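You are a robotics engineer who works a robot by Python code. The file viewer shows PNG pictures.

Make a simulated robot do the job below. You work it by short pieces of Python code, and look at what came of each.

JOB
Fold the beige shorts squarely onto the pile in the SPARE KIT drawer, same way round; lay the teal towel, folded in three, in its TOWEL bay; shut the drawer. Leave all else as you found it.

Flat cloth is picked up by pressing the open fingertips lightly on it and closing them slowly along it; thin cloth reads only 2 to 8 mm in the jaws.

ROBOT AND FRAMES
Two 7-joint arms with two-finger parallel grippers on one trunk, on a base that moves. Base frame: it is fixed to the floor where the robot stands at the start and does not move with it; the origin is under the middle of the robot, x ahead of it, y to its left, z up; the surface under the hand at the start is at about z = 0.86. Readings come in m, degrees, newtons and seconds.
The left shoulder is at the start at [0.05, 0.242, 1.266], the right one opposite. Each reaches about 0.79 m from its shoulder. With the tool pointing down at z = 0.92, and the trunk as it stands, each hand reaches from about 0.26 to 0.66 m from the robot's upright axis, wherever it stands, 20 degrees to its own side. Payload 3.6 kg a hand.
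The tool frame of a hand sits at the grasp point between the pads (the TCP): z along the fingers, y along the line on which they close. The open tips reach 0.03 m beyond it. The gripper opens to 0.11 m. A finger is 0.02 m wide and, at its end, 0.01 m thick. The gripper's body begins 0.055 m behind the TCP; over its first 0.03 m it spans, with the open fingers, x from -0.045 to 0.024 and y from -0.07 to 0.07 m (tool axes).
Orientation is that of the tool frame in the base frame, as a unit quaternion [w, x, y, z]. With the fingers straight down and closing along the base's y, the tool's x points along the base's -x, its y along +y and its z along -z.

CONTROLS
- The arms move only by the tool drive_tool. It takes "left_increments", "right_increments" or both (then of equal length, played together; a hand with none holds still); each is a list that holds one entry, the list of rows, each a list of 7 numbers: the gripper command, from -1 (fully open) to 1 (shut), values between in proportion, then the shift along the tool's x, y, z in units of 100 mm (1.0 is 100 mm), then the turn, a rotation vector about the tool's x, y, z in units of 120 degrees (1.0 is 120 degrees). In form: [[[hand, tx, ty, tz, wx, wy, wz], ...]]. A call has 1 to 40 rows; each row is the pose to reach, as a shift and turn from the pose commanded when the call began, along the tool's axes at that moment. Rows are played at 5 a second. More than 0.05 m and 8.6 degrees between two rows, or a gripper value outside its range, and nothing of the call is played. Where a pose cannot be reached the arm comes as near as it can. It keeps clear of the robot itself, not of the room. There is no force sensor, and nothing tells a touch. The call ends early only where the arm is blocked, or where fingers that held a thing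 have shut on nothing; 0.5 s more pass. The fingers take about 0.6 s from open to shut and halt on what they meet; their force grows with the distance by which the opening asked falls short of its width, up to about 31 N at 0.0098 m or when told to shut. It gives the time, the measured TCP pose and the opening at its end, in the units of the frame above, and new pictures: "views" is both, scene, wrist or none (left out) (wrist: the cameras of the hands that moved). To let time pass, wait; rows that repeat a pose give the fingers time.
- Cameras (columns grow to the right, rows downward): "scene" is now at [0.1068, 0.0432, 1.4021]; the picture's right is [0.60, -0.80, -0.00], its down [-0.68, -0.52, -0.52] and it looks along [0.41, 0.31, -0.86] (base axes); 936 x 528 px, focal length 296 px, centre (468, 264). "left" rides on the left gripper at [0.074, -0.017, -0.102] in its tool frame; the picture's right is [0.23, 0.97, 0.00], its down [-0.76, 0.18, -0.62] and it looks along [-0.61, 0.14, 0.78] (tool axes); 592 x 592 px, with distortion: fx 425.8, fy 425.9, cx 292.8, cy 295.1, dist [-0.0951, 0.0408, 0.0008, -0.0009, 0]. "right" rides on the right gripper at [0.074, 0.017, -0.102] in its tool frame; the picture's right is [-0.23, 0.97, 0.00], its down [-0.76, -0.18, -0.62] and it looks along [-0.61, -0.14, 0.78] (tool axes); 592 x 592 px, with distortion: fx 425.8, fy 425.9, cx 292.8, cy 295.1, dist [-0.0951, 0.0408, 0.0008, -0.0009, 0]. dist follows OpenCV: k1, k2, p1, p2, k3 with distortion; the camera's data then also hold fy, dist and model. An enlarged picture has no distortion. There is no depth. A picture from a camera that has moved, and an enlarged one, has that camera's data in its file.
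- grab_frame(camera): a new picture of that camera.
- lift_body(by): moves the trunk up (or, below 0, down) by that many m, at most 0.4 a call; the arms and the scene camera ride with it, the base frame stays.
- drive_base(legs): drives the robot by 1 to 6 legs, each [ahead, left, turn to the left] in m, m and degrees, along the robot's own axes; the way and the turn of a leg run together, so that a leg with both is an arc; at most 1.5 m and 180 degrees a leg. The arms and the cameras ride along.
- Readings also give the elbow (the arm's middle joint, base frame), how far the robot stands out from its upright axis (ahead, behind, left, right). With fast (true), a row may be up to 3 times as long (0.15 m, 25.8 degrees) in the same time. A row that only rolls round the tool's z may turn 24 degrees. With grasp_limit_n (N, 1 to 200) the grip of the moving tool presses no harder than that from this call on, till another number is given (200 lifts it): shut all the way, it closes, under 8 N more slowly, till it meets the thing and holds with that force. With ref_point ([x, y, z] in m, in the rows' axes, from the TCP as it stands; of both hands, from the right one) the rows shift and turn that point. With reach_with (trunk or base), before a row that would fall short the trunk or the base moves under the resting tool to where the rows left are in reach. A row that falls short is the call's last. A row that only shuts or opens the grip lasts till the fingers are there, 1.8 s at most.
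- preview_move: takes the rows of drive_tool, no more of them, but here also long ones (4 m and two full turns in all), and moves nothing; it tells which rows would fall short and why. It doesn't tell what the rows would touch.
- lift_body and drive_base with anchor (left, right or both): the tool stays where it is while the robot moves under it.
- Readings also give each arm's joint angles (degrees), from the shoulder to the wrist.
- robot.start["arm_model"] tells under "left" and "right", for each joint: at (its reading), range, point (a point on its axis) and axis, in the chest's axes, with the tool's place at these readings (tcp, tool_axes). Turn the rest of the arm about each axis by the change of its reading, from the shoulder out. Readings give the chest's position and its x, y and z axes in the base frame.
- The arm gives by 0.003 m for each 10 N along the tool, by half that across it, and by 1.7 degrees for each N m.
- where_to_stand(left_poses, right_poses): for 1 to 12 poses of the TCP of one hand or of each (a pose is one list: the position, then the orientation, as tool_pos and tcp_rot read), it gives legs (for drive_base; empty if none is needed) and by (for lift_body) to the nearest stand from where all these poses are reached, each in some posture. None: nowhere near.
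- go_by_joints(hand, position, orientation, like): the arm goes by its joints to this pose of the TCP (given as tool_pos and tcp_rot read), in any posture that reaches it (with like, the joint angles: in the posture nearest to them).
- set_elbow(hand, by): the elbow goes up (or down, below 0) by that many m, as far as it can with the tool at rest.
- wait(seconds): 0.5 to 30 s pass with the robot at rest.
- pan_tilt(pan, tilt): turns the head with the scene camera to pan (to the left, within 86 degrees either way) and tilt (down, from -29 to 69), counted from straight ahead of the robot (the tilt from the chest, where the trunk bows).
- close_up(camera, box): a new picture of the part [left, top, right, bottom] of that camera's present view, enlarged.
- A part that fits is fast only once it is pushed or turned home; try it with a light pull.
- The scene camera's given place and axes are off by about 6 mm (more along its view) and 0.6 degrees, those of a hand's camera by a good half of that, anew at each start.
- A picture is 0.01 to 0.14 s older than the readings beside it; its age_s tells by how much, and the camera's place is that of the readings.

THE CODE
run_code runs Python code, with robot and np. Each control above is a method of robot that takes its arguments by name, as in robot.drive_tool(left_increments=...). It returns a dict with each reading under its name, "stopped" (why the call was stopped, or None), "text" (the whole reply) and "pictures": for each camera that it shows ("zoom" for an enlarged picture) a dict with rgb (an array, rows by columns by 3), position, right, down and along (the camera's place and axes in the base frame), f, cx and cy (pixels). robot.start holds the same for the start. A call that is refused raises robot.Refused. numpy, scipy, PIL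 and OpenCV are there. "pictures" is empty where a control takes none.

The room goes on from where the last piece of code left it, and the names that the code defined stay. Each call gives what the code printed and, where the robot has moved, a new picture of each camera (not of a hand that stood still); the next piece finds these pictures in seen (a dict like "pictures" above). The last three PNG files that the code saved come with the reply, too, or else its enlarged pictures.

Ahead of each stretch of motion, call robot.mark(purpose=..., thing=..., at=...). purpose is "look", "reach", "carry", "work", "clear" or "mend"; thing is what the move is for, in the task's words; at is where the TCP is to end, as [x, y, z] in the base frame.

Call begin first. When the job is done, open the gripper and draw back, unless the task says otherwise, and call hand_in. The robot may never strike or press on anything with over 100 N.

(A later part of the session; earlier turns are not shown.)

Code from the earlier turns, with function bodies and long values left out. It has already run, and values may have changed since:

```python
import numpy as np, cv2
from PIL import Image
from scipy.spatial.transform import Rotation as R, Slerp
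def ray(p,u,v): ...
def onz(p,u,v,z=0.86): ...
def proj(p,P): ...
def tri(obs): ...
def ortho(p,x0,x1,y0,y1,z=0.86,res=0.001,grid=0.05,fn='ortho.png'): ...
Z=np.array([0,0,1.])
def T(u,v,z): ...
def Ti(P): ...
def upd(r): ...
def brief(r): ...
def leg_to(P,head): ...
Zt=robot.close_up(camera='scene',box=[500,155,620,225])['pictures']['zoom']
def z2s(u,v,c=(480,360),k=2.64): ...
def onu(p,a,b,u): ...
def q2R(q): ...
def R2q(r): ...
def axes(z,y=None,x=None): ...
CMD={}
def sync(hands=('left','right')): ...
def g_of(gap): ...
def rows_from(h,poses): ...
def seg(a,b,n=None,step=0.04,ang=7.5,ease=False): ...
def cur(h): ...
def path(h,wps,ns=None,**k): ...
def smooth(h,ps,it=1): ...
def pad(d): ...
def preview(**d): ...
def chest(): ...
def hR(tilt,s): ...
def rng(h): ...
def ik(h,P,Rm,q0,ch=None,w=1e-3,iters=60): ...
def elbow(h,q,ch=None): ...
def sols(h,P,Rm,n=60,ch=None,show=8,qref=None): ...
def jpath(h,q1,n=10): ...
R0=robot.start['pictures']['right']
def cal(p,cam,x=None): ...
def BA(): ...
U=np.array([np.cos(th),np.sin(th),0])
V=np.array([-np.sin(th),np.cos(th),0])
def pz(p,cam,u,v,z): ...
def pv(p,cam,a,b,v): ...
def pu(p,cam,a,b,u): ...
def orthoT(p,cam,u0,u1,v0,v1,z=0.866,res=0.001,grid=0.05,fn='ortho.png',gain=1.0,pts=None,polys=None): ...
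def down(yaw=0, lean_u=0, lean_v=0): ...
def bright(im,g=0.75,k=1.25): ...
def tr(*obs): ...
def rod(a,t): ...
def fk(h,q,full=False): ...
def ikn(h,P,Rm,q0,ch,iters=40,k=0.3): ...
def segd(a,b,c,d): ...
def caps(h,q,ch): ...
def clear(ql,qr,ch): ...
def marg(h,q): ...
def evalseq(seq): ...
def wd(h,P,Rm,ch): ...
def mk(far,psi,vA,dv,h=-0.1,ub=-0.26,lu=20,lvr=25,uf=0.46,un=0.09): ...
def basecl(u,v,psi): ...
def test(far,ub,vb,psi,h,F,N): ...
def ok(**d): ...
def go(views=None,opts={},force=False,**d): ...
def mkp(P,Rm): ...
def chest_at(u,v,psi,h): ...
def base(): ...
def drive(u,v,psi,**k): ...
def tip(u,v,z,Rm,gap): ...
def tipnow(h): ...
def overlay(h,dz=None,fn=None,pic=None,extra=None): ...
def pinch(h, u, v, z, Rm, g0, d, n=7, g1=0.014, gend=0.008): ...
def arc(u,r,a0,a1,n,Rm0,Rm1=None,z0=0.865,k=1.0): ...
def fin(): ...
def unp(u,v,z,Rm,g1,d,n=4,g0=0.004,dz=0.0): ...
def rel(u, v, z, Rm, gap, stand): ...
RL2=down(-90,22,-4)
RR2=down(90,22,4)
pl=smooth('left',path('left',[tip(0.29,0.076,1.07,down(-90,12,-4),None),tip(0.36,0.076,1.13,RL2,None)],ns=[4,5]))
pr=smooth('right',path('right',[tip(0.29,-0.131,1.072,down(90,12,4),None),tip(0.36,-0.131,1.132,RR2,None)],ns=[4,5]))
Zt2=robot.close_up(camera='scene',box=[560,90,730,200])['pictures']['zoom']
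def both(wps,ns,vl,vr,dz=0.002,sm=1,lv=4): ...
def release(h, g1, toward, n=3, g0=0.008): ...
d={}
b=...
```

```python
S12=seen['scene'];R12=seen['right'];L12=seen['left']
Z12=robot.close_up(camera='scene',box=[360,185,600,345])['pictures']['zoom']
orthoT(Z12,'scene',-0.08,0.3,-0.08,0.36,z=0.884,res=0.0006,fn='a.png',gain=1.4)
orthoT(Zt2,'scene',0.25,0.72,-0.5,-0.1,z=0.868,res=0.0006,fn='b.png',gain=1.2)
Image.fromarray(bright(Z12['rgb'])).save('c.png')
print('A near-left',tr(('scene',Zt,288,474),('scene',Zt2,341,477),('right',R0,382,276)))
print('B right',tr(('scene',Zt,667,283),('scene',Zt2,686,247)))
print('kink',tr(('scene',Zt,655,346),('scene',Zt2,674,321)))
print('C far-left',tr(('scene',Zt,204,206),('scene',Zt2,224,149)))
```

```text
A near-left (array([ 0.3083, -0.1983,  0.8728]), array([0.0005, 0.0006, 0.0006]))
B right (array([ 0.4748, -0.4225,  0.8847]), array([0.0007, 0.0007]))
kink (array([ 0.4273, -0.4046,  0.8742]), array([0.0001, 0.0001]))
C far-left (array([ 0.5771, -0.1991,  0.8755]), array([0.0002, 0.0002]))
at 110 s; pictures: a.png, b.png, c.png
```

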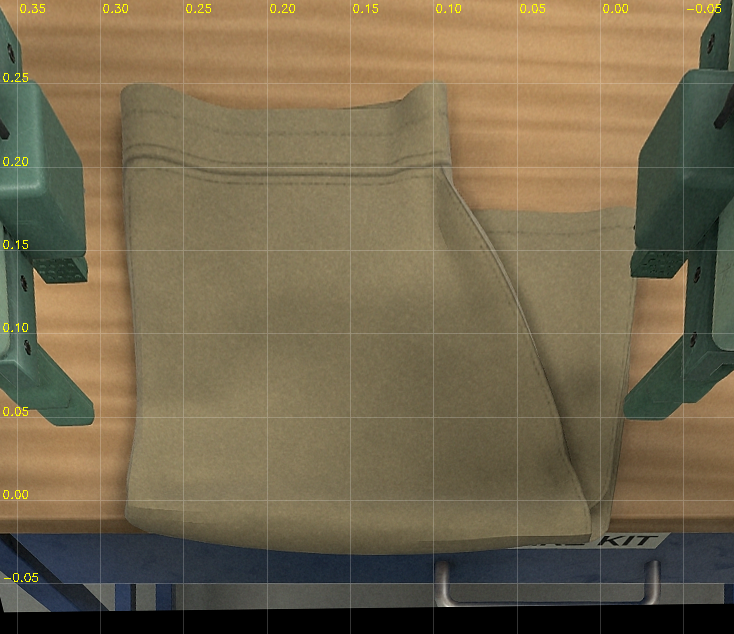

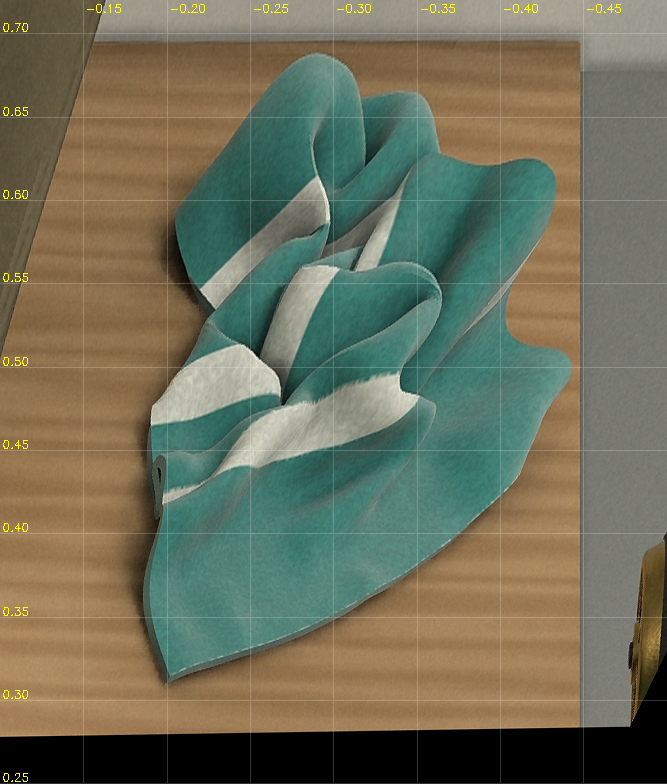

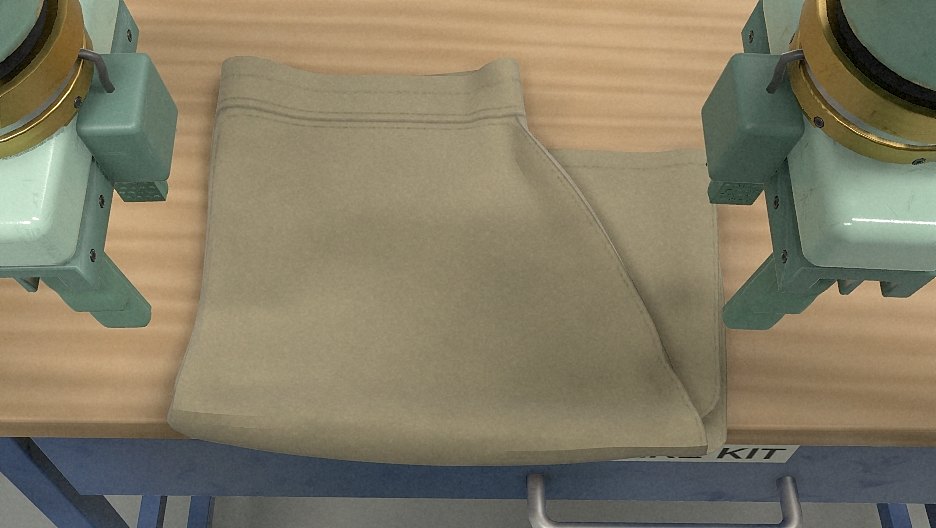

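```python
print(basecl(-0.255,-0.26,10))
robot.mark(purpose='reach',thing='teal towel',at=T(0.33,-0.21,0.893).tolist())
r=drive(-0.255,-0.26,10)
S13=r['pictures']['scene']
c=proj(cal(S13,'scene'),T(0.48,-0.31,0.88))[0];print(c)
Zt3=robot.close_up(camera='scene',box=[int(c[0]-95),int(c[1]-54),int(c[0]+95),int(c[1]+54)])['pictures']['zoom']
```

```text
0.034132408096583605
stopped None | time_s 113.5 | left_tool_pos [0.3335, 0.1553, 1.0143] | left_tcp_rot [0.069, 0.568, 0.82, 0.037] | left_finger_gap 0.0505 | right_tool_pos [0.4284, -0.098, 1.0166] | right_tcp_rot [-0.078, 0.819, -0.569, 0.013] | right_finger_gap 0.05 | robot x, y, heading [0.0184, -0.1025, 20.6] | chest position [0.0626, -0.0851, 1.2162] | trunk travel left (down, up) [-0.33, 0.434] | 
left table [ 0.1009 -0.069   1.0143] q [93.3, 42.1, -88.4, 129.7, 112.3, -104.6, 30.5] elbow [-0.0195  0.2149  1.1981]
right table [ 0.1474 -0.3354  1.0166] q [69.1, 39.4, -61.3, 130.7, 122.0, -135.1, 42.0] elbow [ 0.1124 -0.6238  1.1061]
base [-0.2564 -0.2643  9.9791]
[541.5462 172.6377]
at 113 s; pictures: scene, right, left, 131_zoom.png
```

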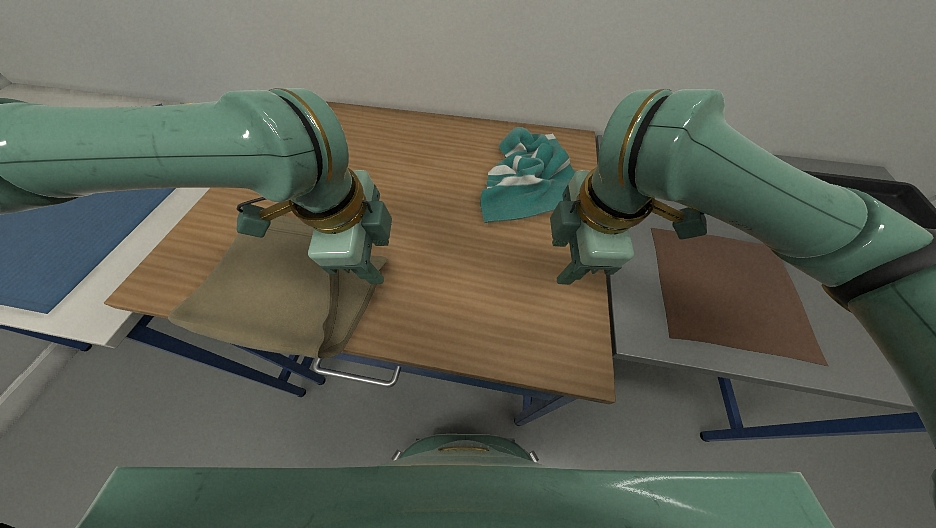

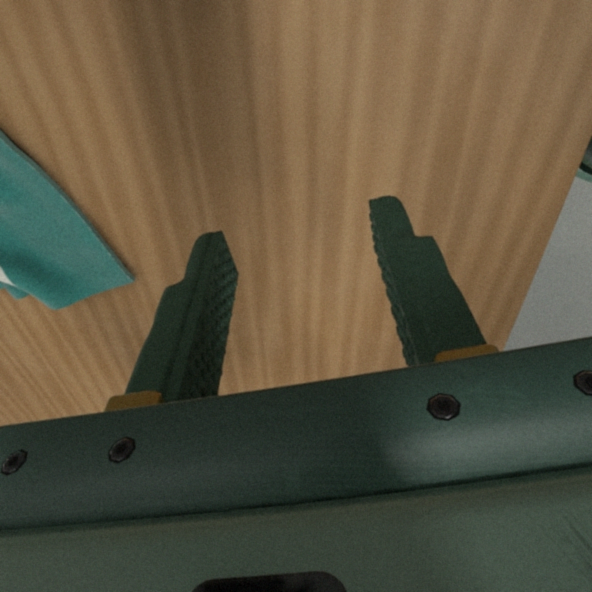

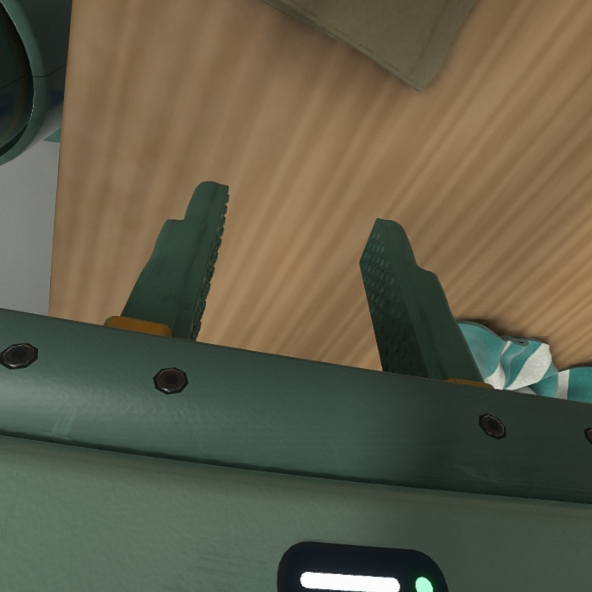

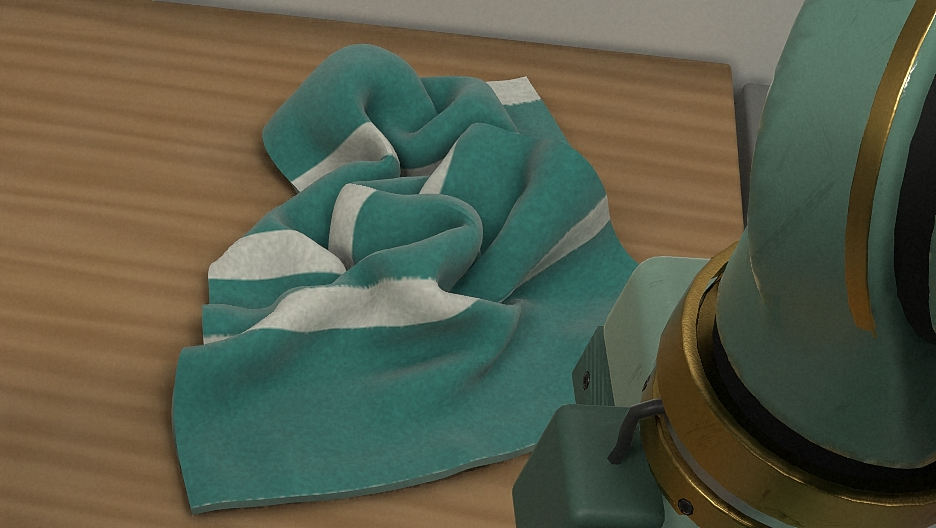

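```python
RA=down(-75,0,0)
pl=path('left',[tip(0.325,-0.22,0.93,down(-75,3,-10),0.05)],ns=[12],ease=True)
pr=path('right',[tip(0.43,-0.40,0.975,down(105,18,-5),0.05)],ns=[12],ease=True)
go(left=pl,right=pr)
Zt4=robot.close_up(camera='scene',box=[int(c[0]-95),int(c[1]-54),int(c[0]+95),int(c[1]+54)])['pictures']['zoom']
```

```text
left table [ 0.3234 -0.2139  0.96  ] err [-0.0001  0.0009  0.0005] ang err 0.1 gap 0.0505 q [85.5, -5.4, -80.2, 45.6, 109.6, -97.1, -5.9]
right table [ 0.4199 -0.3966  1.0037] err [-0.0008  0.0009  0.0003] ang err 0.2 gap 0.05 q [69.3, 22.2, -42.2, 70.9, 79.8, -125.1, -25.5]
at 116 s; pictures: scene, right, left, 135_zoom.png
```

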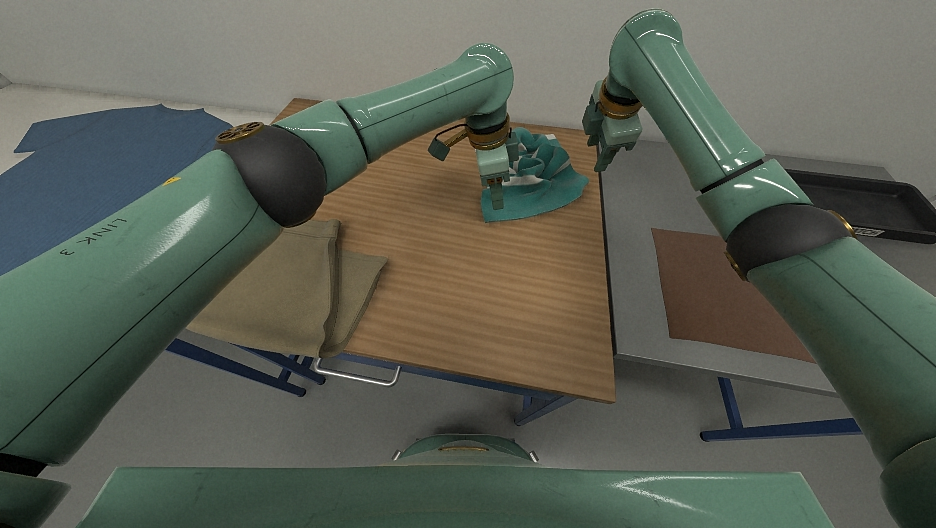

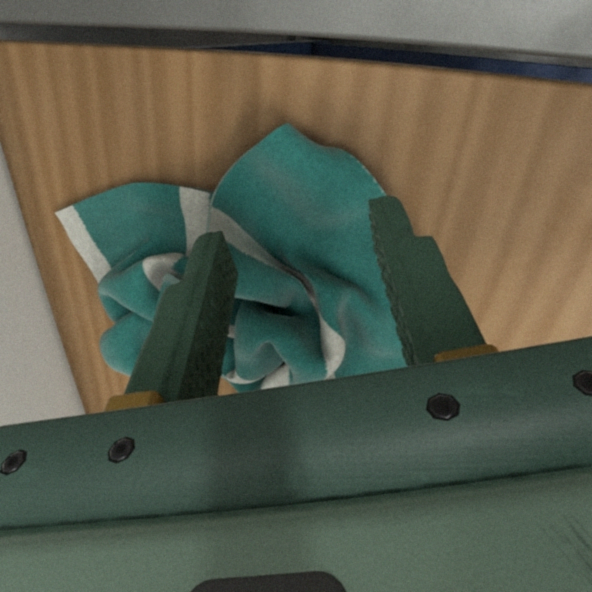

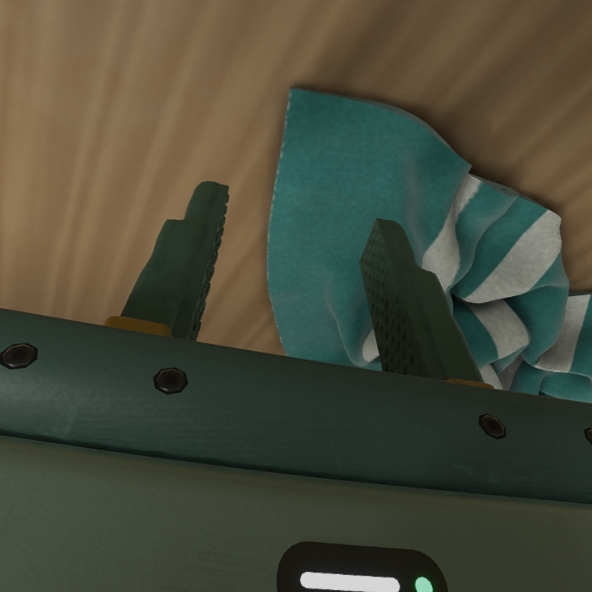

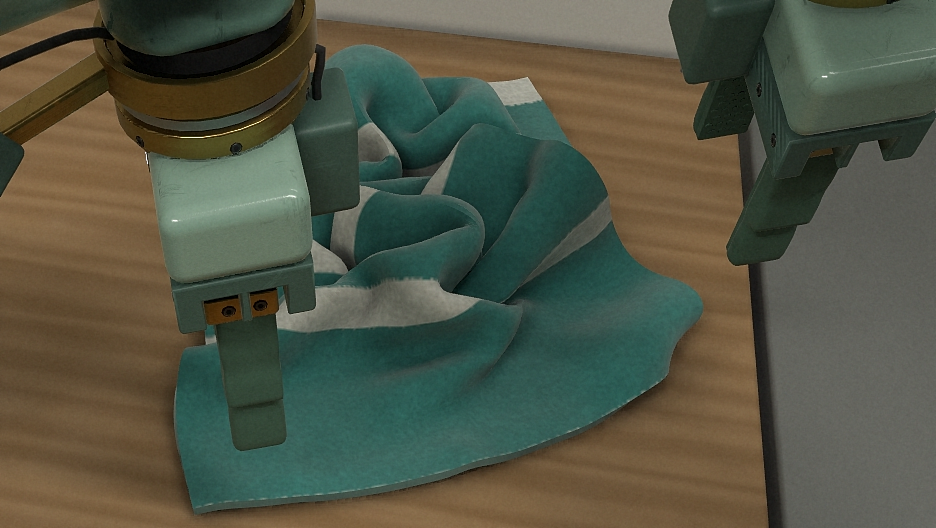

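```python
R14=seen['right'];L14=seen['left']
ZB=robot.close_up(camera='right',box=[190,80,410,300])['pictures']['zoom']
Image.fromarray(bright(ZB['rgb'])).save('a.png')
orthoT(R14,'right',0.3,0.72,-0.5,-0.15,z=0.875,res=0.0006,fn='b.png',gain=1.3)
print(tr(('scene',Zt4,703,308),('right',R14,288,124)),tr(('scene',Zt4,667,375),('right',R14,352,153)),tr(('scene',Zt4,527,77),('right',R14,55,212)),tr(('scene',Zt4,195,510),('left',L14,291,88)))
```

```text
(array([ 0.4645, -0.4184,  0.8857]), array([0.0005, 0.0005])) (array([ 0.4308, -0.4048,  0.8728]), array([0., 0.])) (array([ 0.6563, -0.3334,  0.8715]), array([0.0008, 0.0008])) (array([ 0.3126, -0.1988,  0.8665]), array([0.0001, 0.0001]))
at 116 s; pictures: a.png, b.png
```

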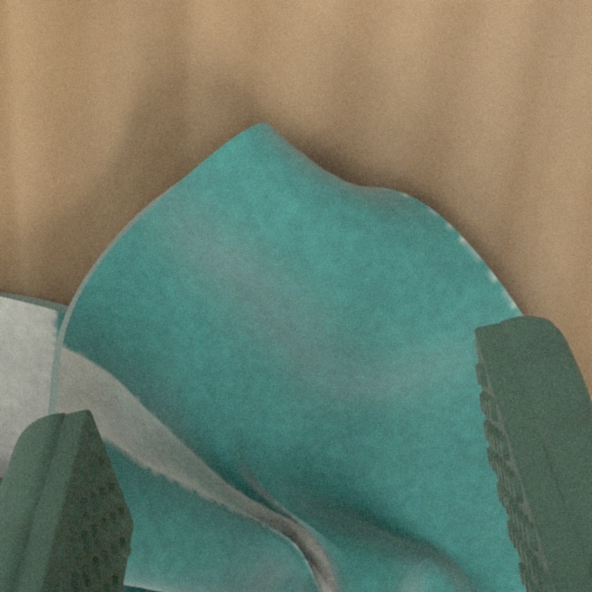

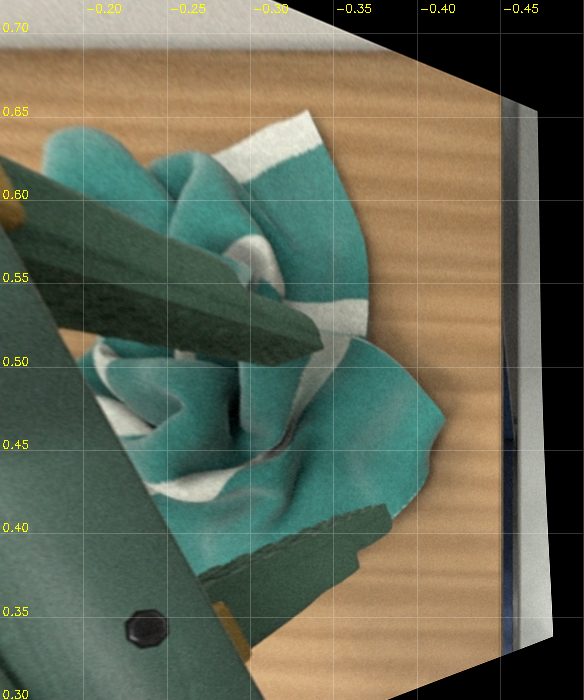

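```python
def lean2(yaw,la,lb,side):
    # closing axis along n (yaw from +u); la: fingers lean along n, lb: fingers lean to the left of n
    y=np.radians(yaw);n=np.array([np.cos(y),np.sin(y)]);m=np.array([-n[1],n[0]])
    return R.from_rotvec(y*Z)*down(-90*side,la,lb),n
RA,nA=lean2(14,5,-14,1);RB,nB=lean2(33,6,-16,-1)
cA=np.array([0.3177,-0.2276])+0.018*nA;cB=np.array([0.408,-0.384])+0.018*nB
pl=path('left',[tip(*cA,0.885,RA,0.05),tip(*cA,0.8635,RA,0.05)],ns=[4,3])
pr=path('right',[tip(*cB,0.89,RB,0.05),tip(*cB,0.866,RB,0.05)],ns=[4,3])
robot.mark(purpose='reach',thing='teal towel',at=pl[-1][0].tolist())
go(left=pl,right=pr);print(tipnow('left'),tipnow('right'))
```

```text
left table [ 0.3306 -0.2161  0.8958] err [-0.0004  0.0008  0.0033] ang err 0.3 gap 0.0499 q [78.2, -4.9, -80.9, 44.7, 97.7, -82.6, -14.5]
right table [ 0.4158 -0.3684  0.8988] err [-0.0003  0.0006  0.0041] ang err 0.3 gap 0.0498 q [66.8, 14.4, -50.8, 54.6, 67.9, -110.2, -49.8]
[ 0.3349 -0.2226  0.8668] [ 0.4227 -0.3737  0.8701]
at 118 s; pictures: scene, right, left
```

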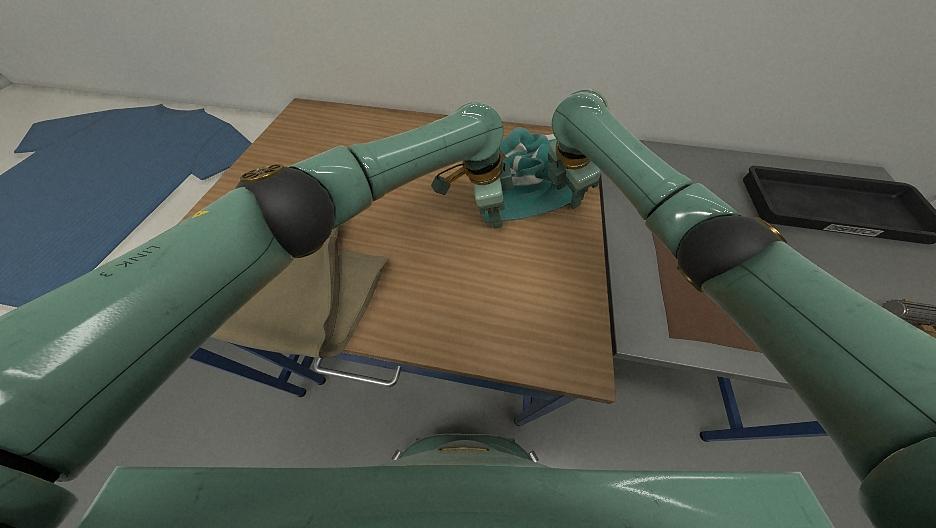

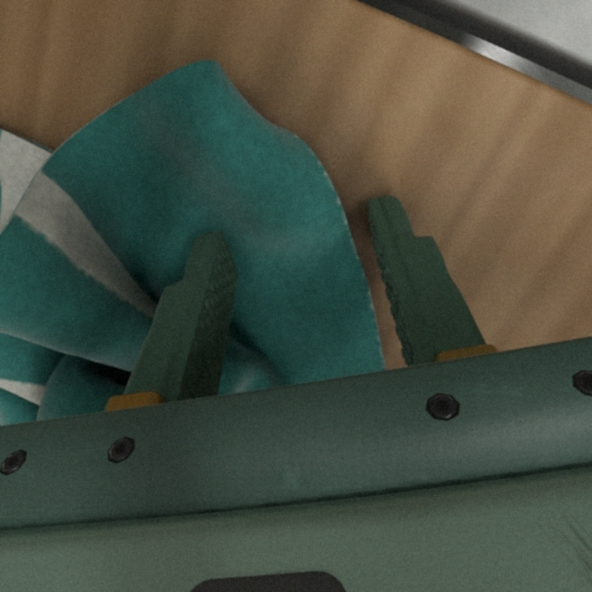

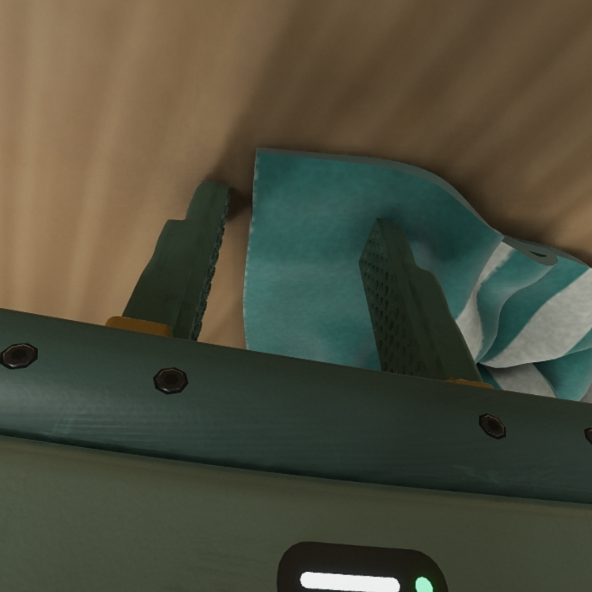

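```python
go(left=pinch('left',*cA,0.8625,RA,0.05,nA,n=6,gend=0.006),right=pinch('right',*cB,0.8655,RB,0.05,nB,n=6,gend=0.006));print(tipnow('left'),tipnow('right'))
```

```text
left table [ 0.3513 -0.2111  0.8946] err [-0.001   0.0004  0.0031] ang err 0.2 gap 0.0071 q [79.4, -11.9, -78.1, 28.0, 99.0, -81.6, -25.0]
right table [ 0.4338 -0.3563  0.8984] err [-0.0007  0.0007  0.0042] ang err 0.3 gap 0.008 q [70.6, 9.7, -51.8, 43.5, 64.9, -103.5, -55.8]
[ 0.3554 -0.2175  0.8656] [ 0.441  -0.3615  0.8697]
at 120 s; pictures: scene, right, left
```

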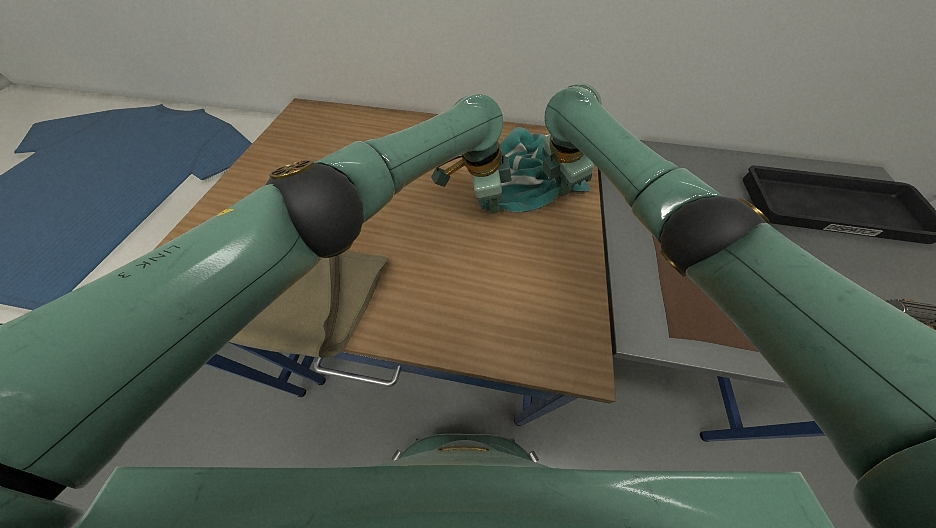

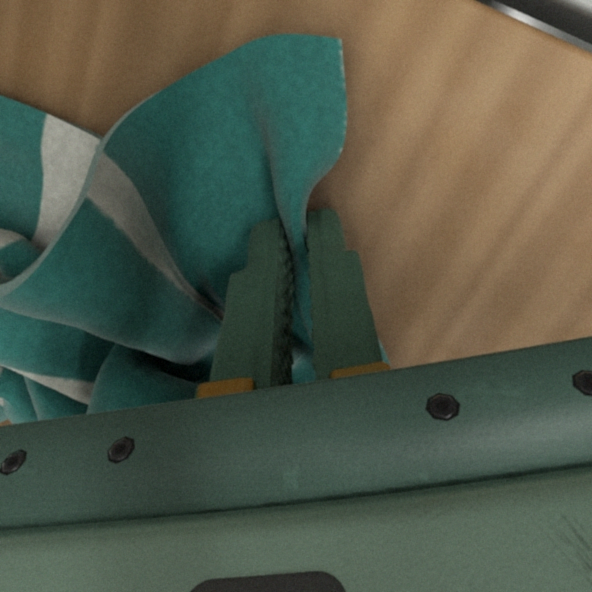

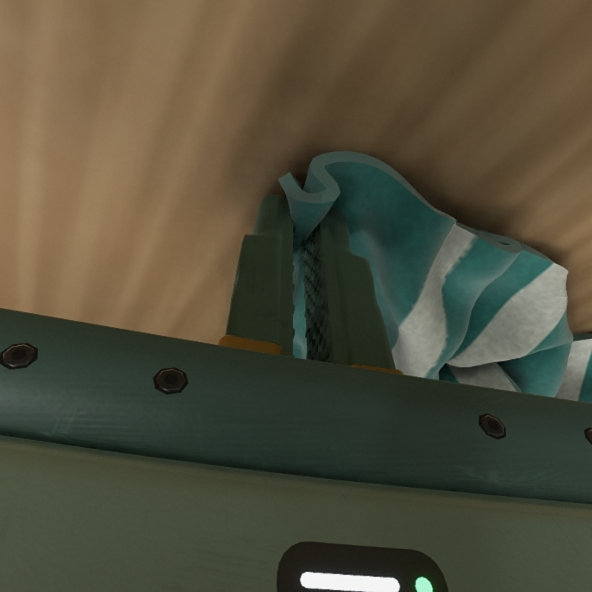

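```python
robot.mark(purpose='work',thing='teal towel',at=T(0.33,-0.12,1.45).tolist())
RLh=down(-90,25,-6);RRh=down(90,25,6)
pl=smooth('left',path('left',[tip(0.35,-0.205,0.93,down(-78,8,-14),None),tip(0.33,-0.155,1.15,RLh,None)],ns=[3,11]))
pr=smooth('right',path('right',[tip(0.425,-0.36,0.933,down(118,12,-8),None),tip(0.33,-0.333,1.152,RRh,None)],ns=[3,11]))
print([round(float(np.linalg.norm((a[0]+0.03*a[1].apply([0,0,1]))-(b[0]+0.03*b[1].apply([0,0,1])))),3) for a,b in zip(pl,pr)])
go(left=pl,right=pr);print(tipnow('left'),tipnow('right'))
r=upd(robot.lift_body(by=0.27));brief(r);sync();print(tipnow('left'),tipnow('right'),r['chest axes'])
```

```text
[0.169, 0.171, 0.171, 0.171, 0.17, 0.17, 0.17, 0.17, 0.171, 0.172, 0.173, 0.174, 0.176, 0.178]
left table [ 0.317  -0.1509  1.1772] err [-0.0004  0.0012  0.0001] ang err 0.4 gap 0.0062 q [104.9, 12.8, -76.0, 77.9, 111.1, -106.6, -1.7]
right table [ 0.3175 -0.3354  1.1785] err [ 0.0001  0.0005 -0.0006] ang err 0.4 gap 0.0072 q [90.6, 32.1, -55.3, 99.8, 118.7, -138.6, 28.4]
[ 0.3295 -0.1539  1.1501] [ 0.33   -0.3326  1.1514]
stopped None | time_s 127.3 | left_tool_pos [0.5615, 0.1149, 1.4463] | left_tcp_rot [0.178, 0.622, 0.751, 0.135] | left_finger_gap 0.0062 | right_tool_pos [0.5953, -0.0656, 1.4482] | right_tcp_rot [-0.196, 0.749, -0.624, 0.103] | right_finger_gap 0.0072 | robot x, y, heading [0.0183, -0.1022, 20.6] | chest position [0.0237, -0.0987, 1.4866] | trunk travel left (down, up) [-0.6, 0.164] | 
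left table [ 0.3175 -0.1507  1.4463] q [95.1, 7.5, -70.7, 64.7, 105.5, -107.0, -11.0] elbow [0.0295 0.0468 1.5219]
right table [ 0.3175 -0.3344  1.4482] q [97.1, 33.0, -75.2, 89.1, 112.2, -114.0, 11.4] elbow [ 0.1059 -0.5921  1.5259]
[ 0.3302 -0.1537  1.4193] [ 0.3301 -0.3317  1.4211] [[0.9355, 0.3532, -0.0078], [-0.3532, 0.9355, 0.0001], [0.0073, 0.0027, 1.0]]
at 127 s; pictures: scene, right, left
```

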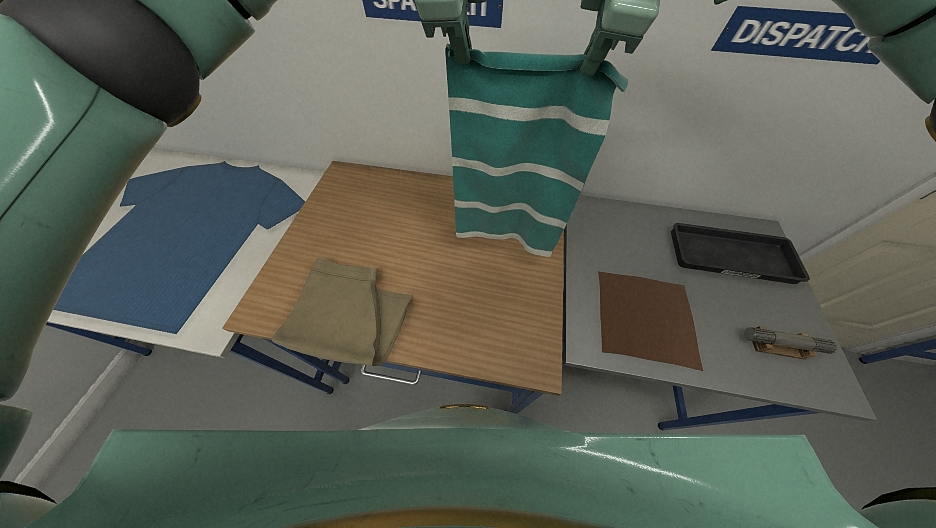

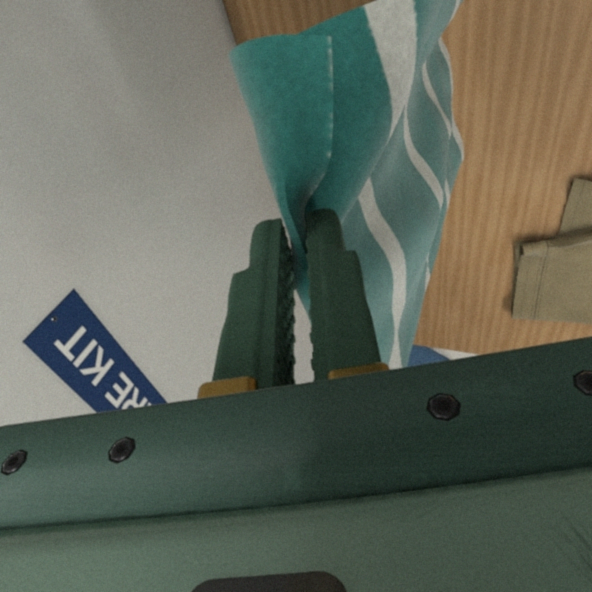

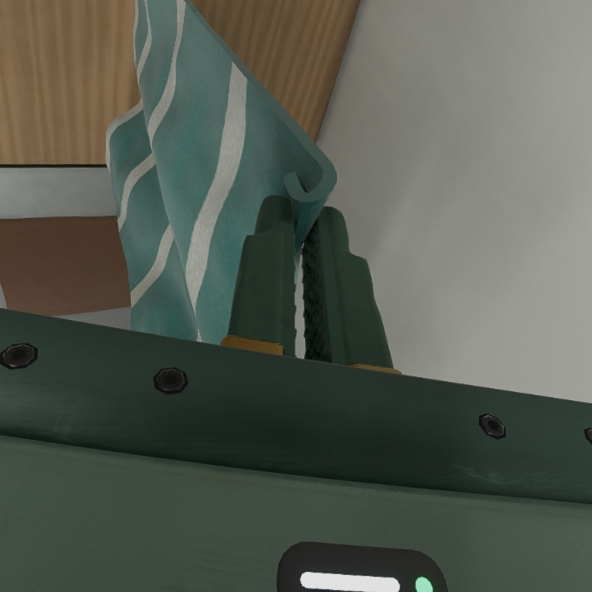

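```python
S15=seen['scene'];L15=seen['left'];R15=seen['right']
Z15=robot.close_up(camera='scene',box=[350,40,750,266])['pictures']['zoom']
for u in(0.31,0.33,0.35):
    print(u,[np.round(pu(S15,'scene',a,b,u),3) for a,b in[(457,237),(550,256),(505,238),(455,200),(452,157),(449,97),(446,47)]])
print(tr(('scene',S15,550,256),('left',L15,107,150)))
```

```text
0.31 [array([ 0.31 , -0.132,  1.006]), array([ 0.31 , -0.383,  0.985]), array([ 0.31 , -0.258,  1.032]), array([ 0.31 , -0.131,  1.142]), array([ 0.31 , -0.129,  1.257]), array([ 0.31 , -0.129,  1.372]), array([ 0.31 , -0.128,  1.442])]
0.33 [array([ 0.33 , -0.128,  0.98 ]), array([ 0.33 , -0.388,  0.957]), array([ 0.33 , -0.258,  1.007]), array([ 0.33 , -0.126,  1.121]), array([ 0.33 , -0.124,  1.242]), array([ 0.33 , -0.124,  1.361]), array([ 0.33 , -0.123,  1.434])]
0.35 [array([ 0.35 , -0.123,  0.953]), array([ 0.35 , -0.394,  0.93 ]), array([ 0.35 , -0.259,  0.981]), array([ 0.35 , -0.122,  1.101]), array([ 0.35 , -0.119,  1.226]), array([ 0.35 , -0.119,  1.35 ]), array([ 0.35 , -0.118,  1.426])]
(array([ 0.3175, -0.3791,  0.9659]), array([0.0083, 0.0083]))
at 131 s; pictures: 148_zoom.png
```

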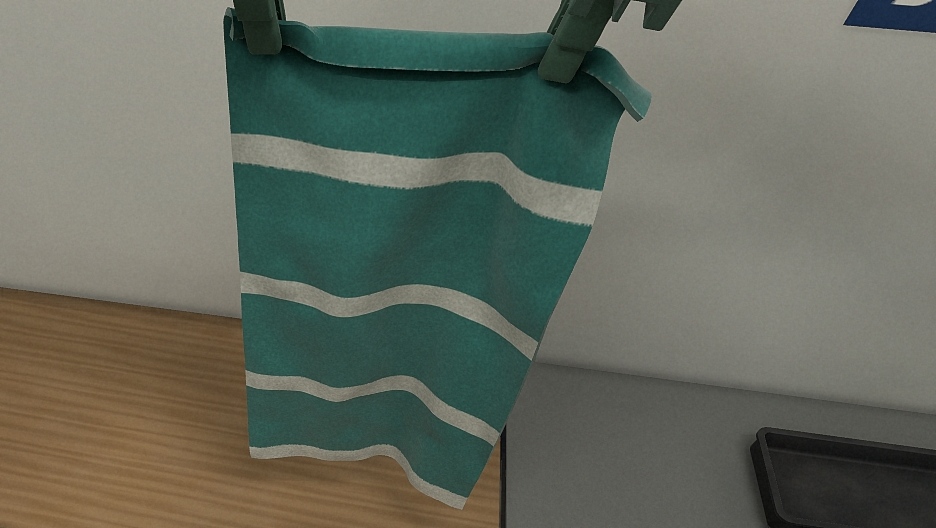

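```python
st=(-0.35,-0.185,0)
VL,VR=-0.092,-0.272
pl=path('left',[rel(0.355,VL,1.43,down(-90,45,-5),None,st)],ns=[9],ease=True)
pr=path('right',[rel(0.355,VR,1.437,down(90,45,5),None,st)],ns=[9],ease=True)
go(left=pl,right=pr)
r=drive(*st)
r=upd(robot.lift_body(by=-0.10));brief(r);sync();print(tipnow('left'),tipnow('right'))
```

```text
left table [ 0.4003 -0.0523  1.4524] err [-0.0004 -0.0002  0.0012] ang err 0.5 gap 0.0061 q [92.1, 12.4, -70.9, 58.9, 77.7, -86.0, -19.9]
right table [ 0.4318 -0.233   1.4589] err [-0.0007 -0.      0.0007] ang err 0.6 gap 0.0071 q [92.8, 12.1, -70.7, 58.5, 78.4, -86.4, -19.8]
stopped None | time_s 136.7 | left_tool_pos [0.5692, 0.1761, 1.4512] | left_tcp_rot [0.268, 0.59, 0.711, 0.273] | left_finger_gap 0.0062 | right_tool_pos [0.6025, -0.0043, 1.4576] | right_tcp_rot [-0.316, 0.713, -0.588, 0.216] | right_finger_gap 0.0071 | robot x, y, heading [-0.0819, -0.0434, 10.5] | chest position [-0.0795, -0.0402, 1.4866] | trunk travel left (down, up) [-0.6, 0.163] | 
left table [ 0.3364 -0.092   1.4512] q [92.1, 12.4, -71.1, 59.2, 77.3, -86.1, -19.2] elbow [-0.0138  0.0987  1.5049]
right table [ 0.3358 -0.2754  1.4576] q [92.7, 12.2, -70.9, 58.9, 78.1, -86.4, -19.6] elbow [-0.0134 -0.464   1.5089]
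base [-0.344  -0.1877 -0.1209]
stopped None | time_s 138.6 | left_tool_pos [0.5672, 0.1772, 1.353] | left_tcp_rot [0.269, 0.59, 0.711, 0.272] | left_finger_gap 0.0061 | right_tool_pos [0.6006, -0.0025, 1.359] | right_tcp_rot [-0.317, 0.712, -0.587, 0.217] | right_finger_gap 0.0071 | robot x, y, heading [-0.0817, -0.0435, 10.5] | chest position [-0.0743, -0.0379, 1.386] | trunk travel left (down, up) [-0.5, 0.263] | 
left table [ 0.3346 -0.0905  1.353 ] q [84.5, 8.8, -52.1, 62.1, 66.7, -97.4, -20.9] elbow [-0.0052  0.0838  1.3642]
right table [ 0.3343 -0.2733  1.359 ] q [85.1, 8.8, -52.1, 62.0, 67.3, -97.6, -21.0] elbow [-0.0035 -0.4495  1.3679]
[ 0.3557 -0.0924  1.3318] [ 0.3555 -0.2713  1.3379]
at 139 s; pictures: scene, right, left
```

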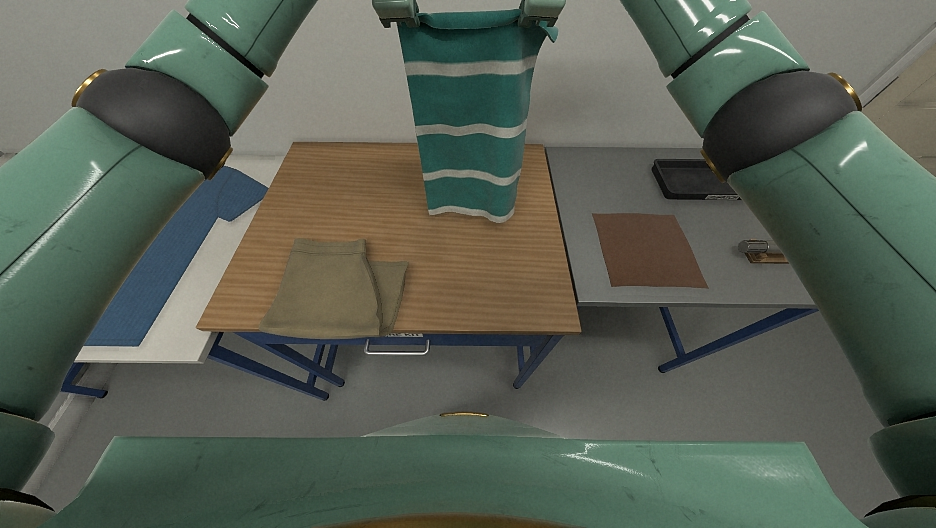

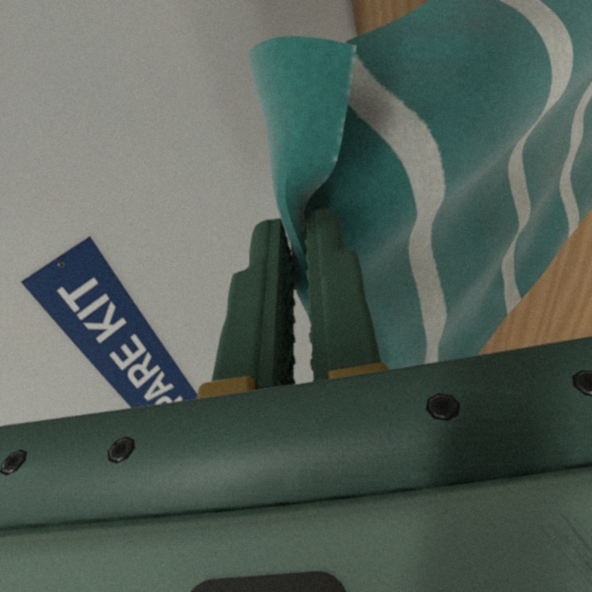

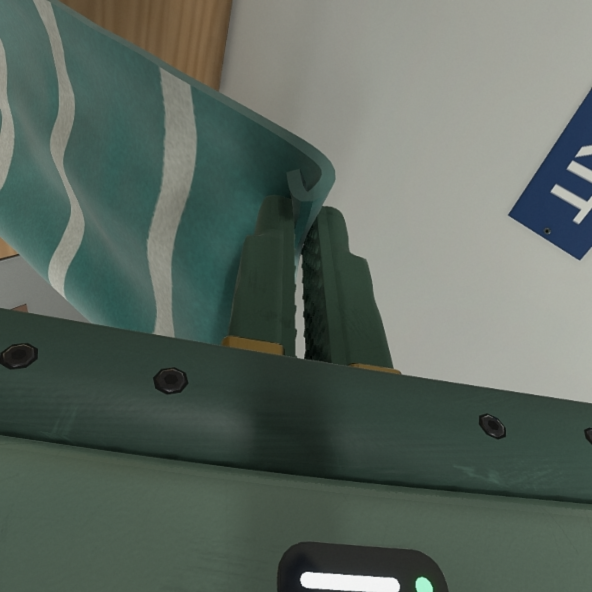

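```python
print(tipnow('left'),tipnow('right'),base())
d=both([(0.325,1.295,44),(0.235,1.22,38),(0.10,1.09,26),(0.015,1.0,12)],[3,5,9,6],VL,VR,dz=0.004,lv=5)
robot.mark(purpose='work',thing='teal towel',at=d['left'][-1][0].tolist())
go(**d);print(tipnow('left'),tipnow('right'))
orthoT(seen['scene'],'scene',-0.08,0.45,-0.47,0.05,z=0.867,res=0.0007,fn='a.png',gain=1.3);
```

```text
[ 0.3557 -0.0924  1.3318] [ 0.3555 -0.2713  1.3379] [-0.3439 -0.1879 -0.1209]
left table [ 0.009  -0.0902  1.0286] err [ 0.0002 -0.0008 -0.0006] ang err 0.2 gap 0.006 q [41.3, 31.0, -68.3, 118.2, 76.4, -114.2, 20.9]
right table [ 0.0081 -0.2752  1.0334] err [-0.0007 -0.0007  0.0002] ang err 0.4 gap 0.0071 q [42.1, 30.9, -68.8, 118.8, 77.4, -115.3, 22.6]
[ 0.0152 -0.0927  0.9994] [ 0.0143 -0.2728  1.0042]
at 145 s; pictures: scene, right, left, a.png
```

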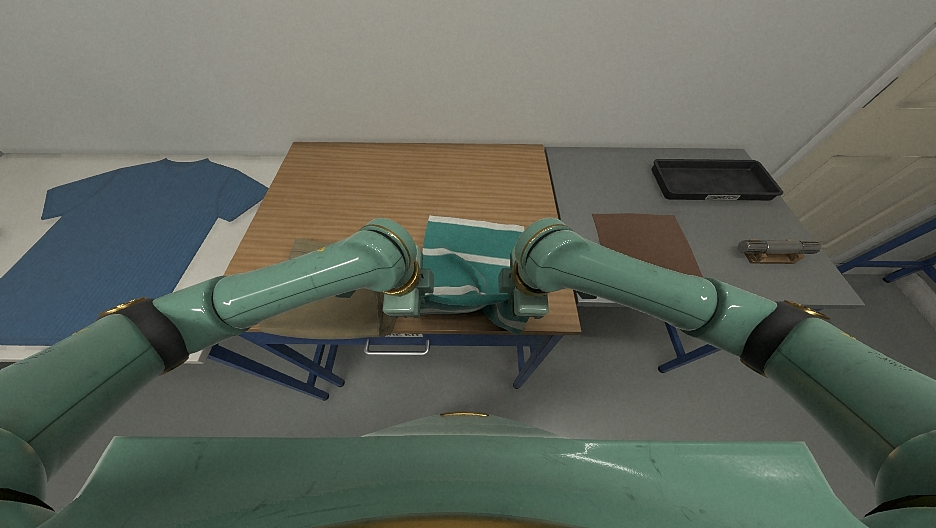

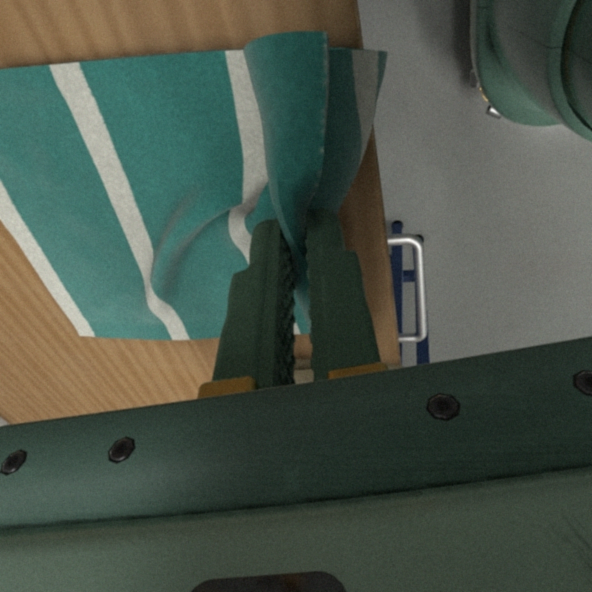

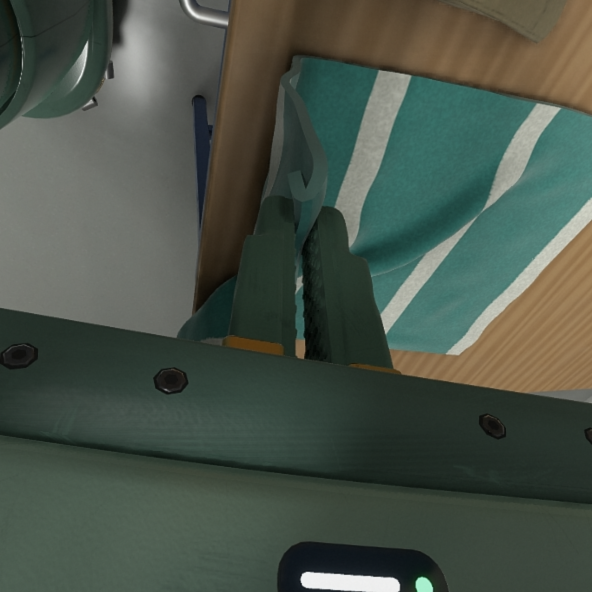

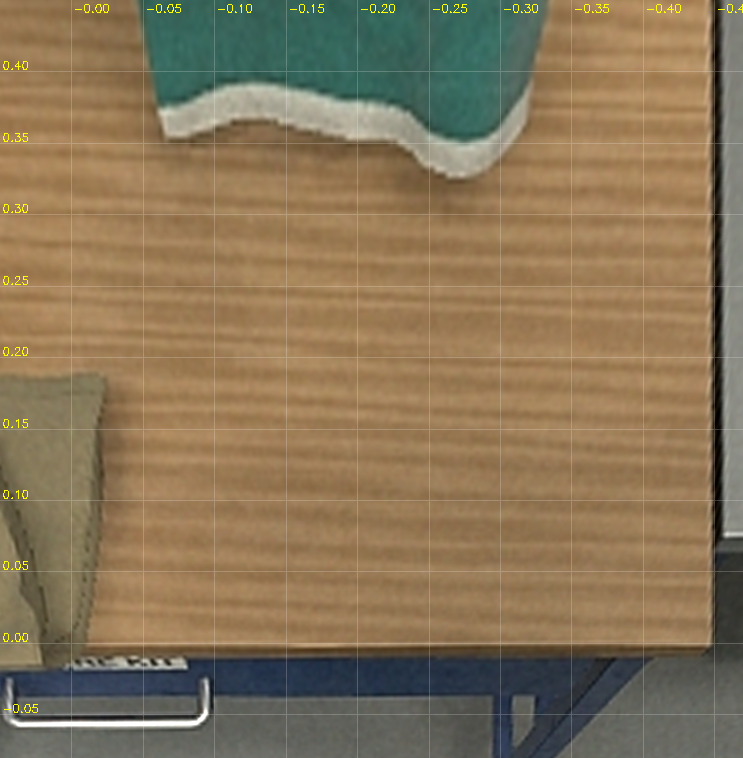

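```python
S16=seen['scene'];L16=seen['left'];R16=seen['right']
Z16=robot.close_up(camera='scene',box=[370,205,590,340])['pictures']['zoom']
orthoT(Z16,'scene',-0.08,0.42,-0.45,0.02,z=0.867,res=0.0008,fn='a.png',gain=1.3)
orthoT(L16,'left',-0.08,0.42,-0.45,0.02,z=0.867,res=0.0008,fn='b.png',gain=1.2)
orthoT(R16,'right',-0.08,0.42,-0.45,0.02,z=0.867,res=0.0008,fn='c.png',gain=1.2);
```

```text
at 145 s; pictures: a.png, b.png, c.png
```

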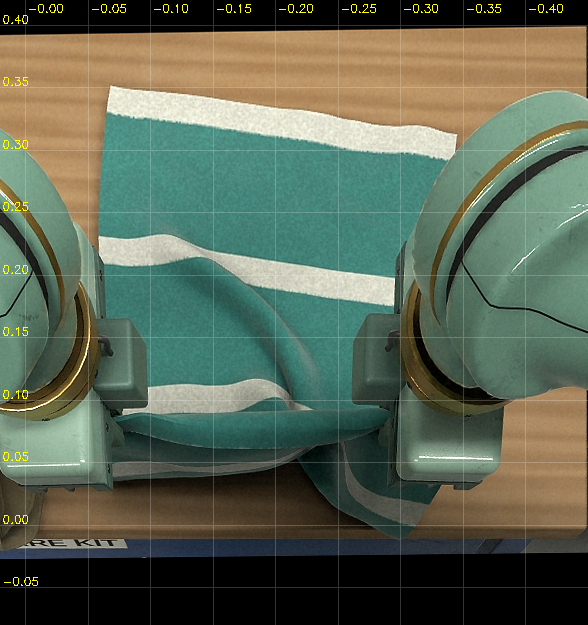

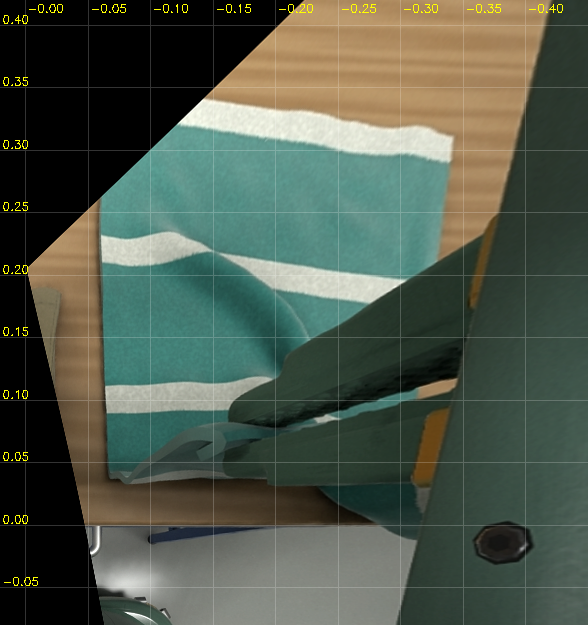

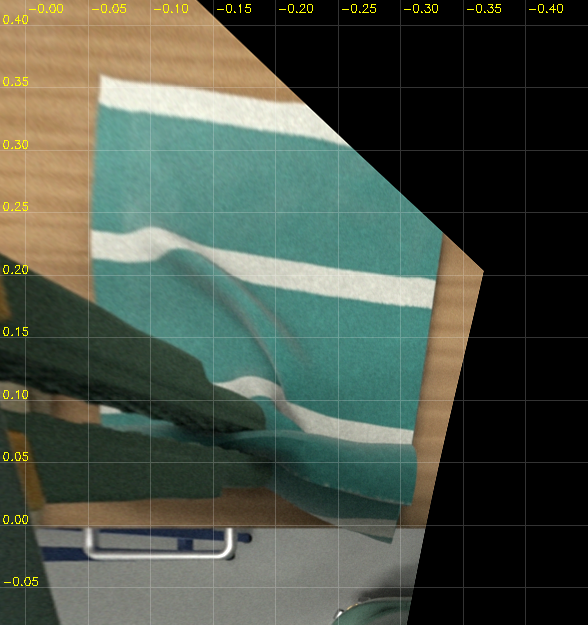

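```python
d=both([(0.0,1.05,10),(0.0,1.115,10)],[3,4],VL,VR,dz=0.003,lv=5)
robot.mark(purpose='mend',thing='ridge in the teal towel',at=d['left'][-1][0].tolist())
r=go(views='both',**d);print(tipnow('left'),tipnow('right'))
P_=r['pictures']
Z17=robot.close_up(camera='scene',box=[370,205,590,340])['pictures']['zoom']
orthoT(Z17,'scene',-0.08,0.42,-0.45,0.02,z=0.867,res=0.0008,fn='a.png',gain=1.3)
orthoT(P_['right'],'right',-0.08,0.42,-0.45,0.02,z=0.867,res=0.0008,fn='c.png',gain=1.2);
```

```text
left table [-0.005  -0.0902  1.1431] err [ 0.0002 -0.0007 -0.0013] ang err 0.3 gap 0.006 q [60.5, 32.2, -69.4, 128.7, 106.8, -128.7, 42.1]
right table [-0.0062 -0.2753  1.1482] err [-0.001  -0.0007  0.0008] ang err 0.1 gap 0.0071 q [61.8, 32.2, -69.8, 129.1, 108.0, -128.8, 43.3]
[ 0.0003 -0.0926  1.1137] [-0.001  -0.2728  1.1188]
at 147 s; pictures: scene, right, left, a.png, c.png
```

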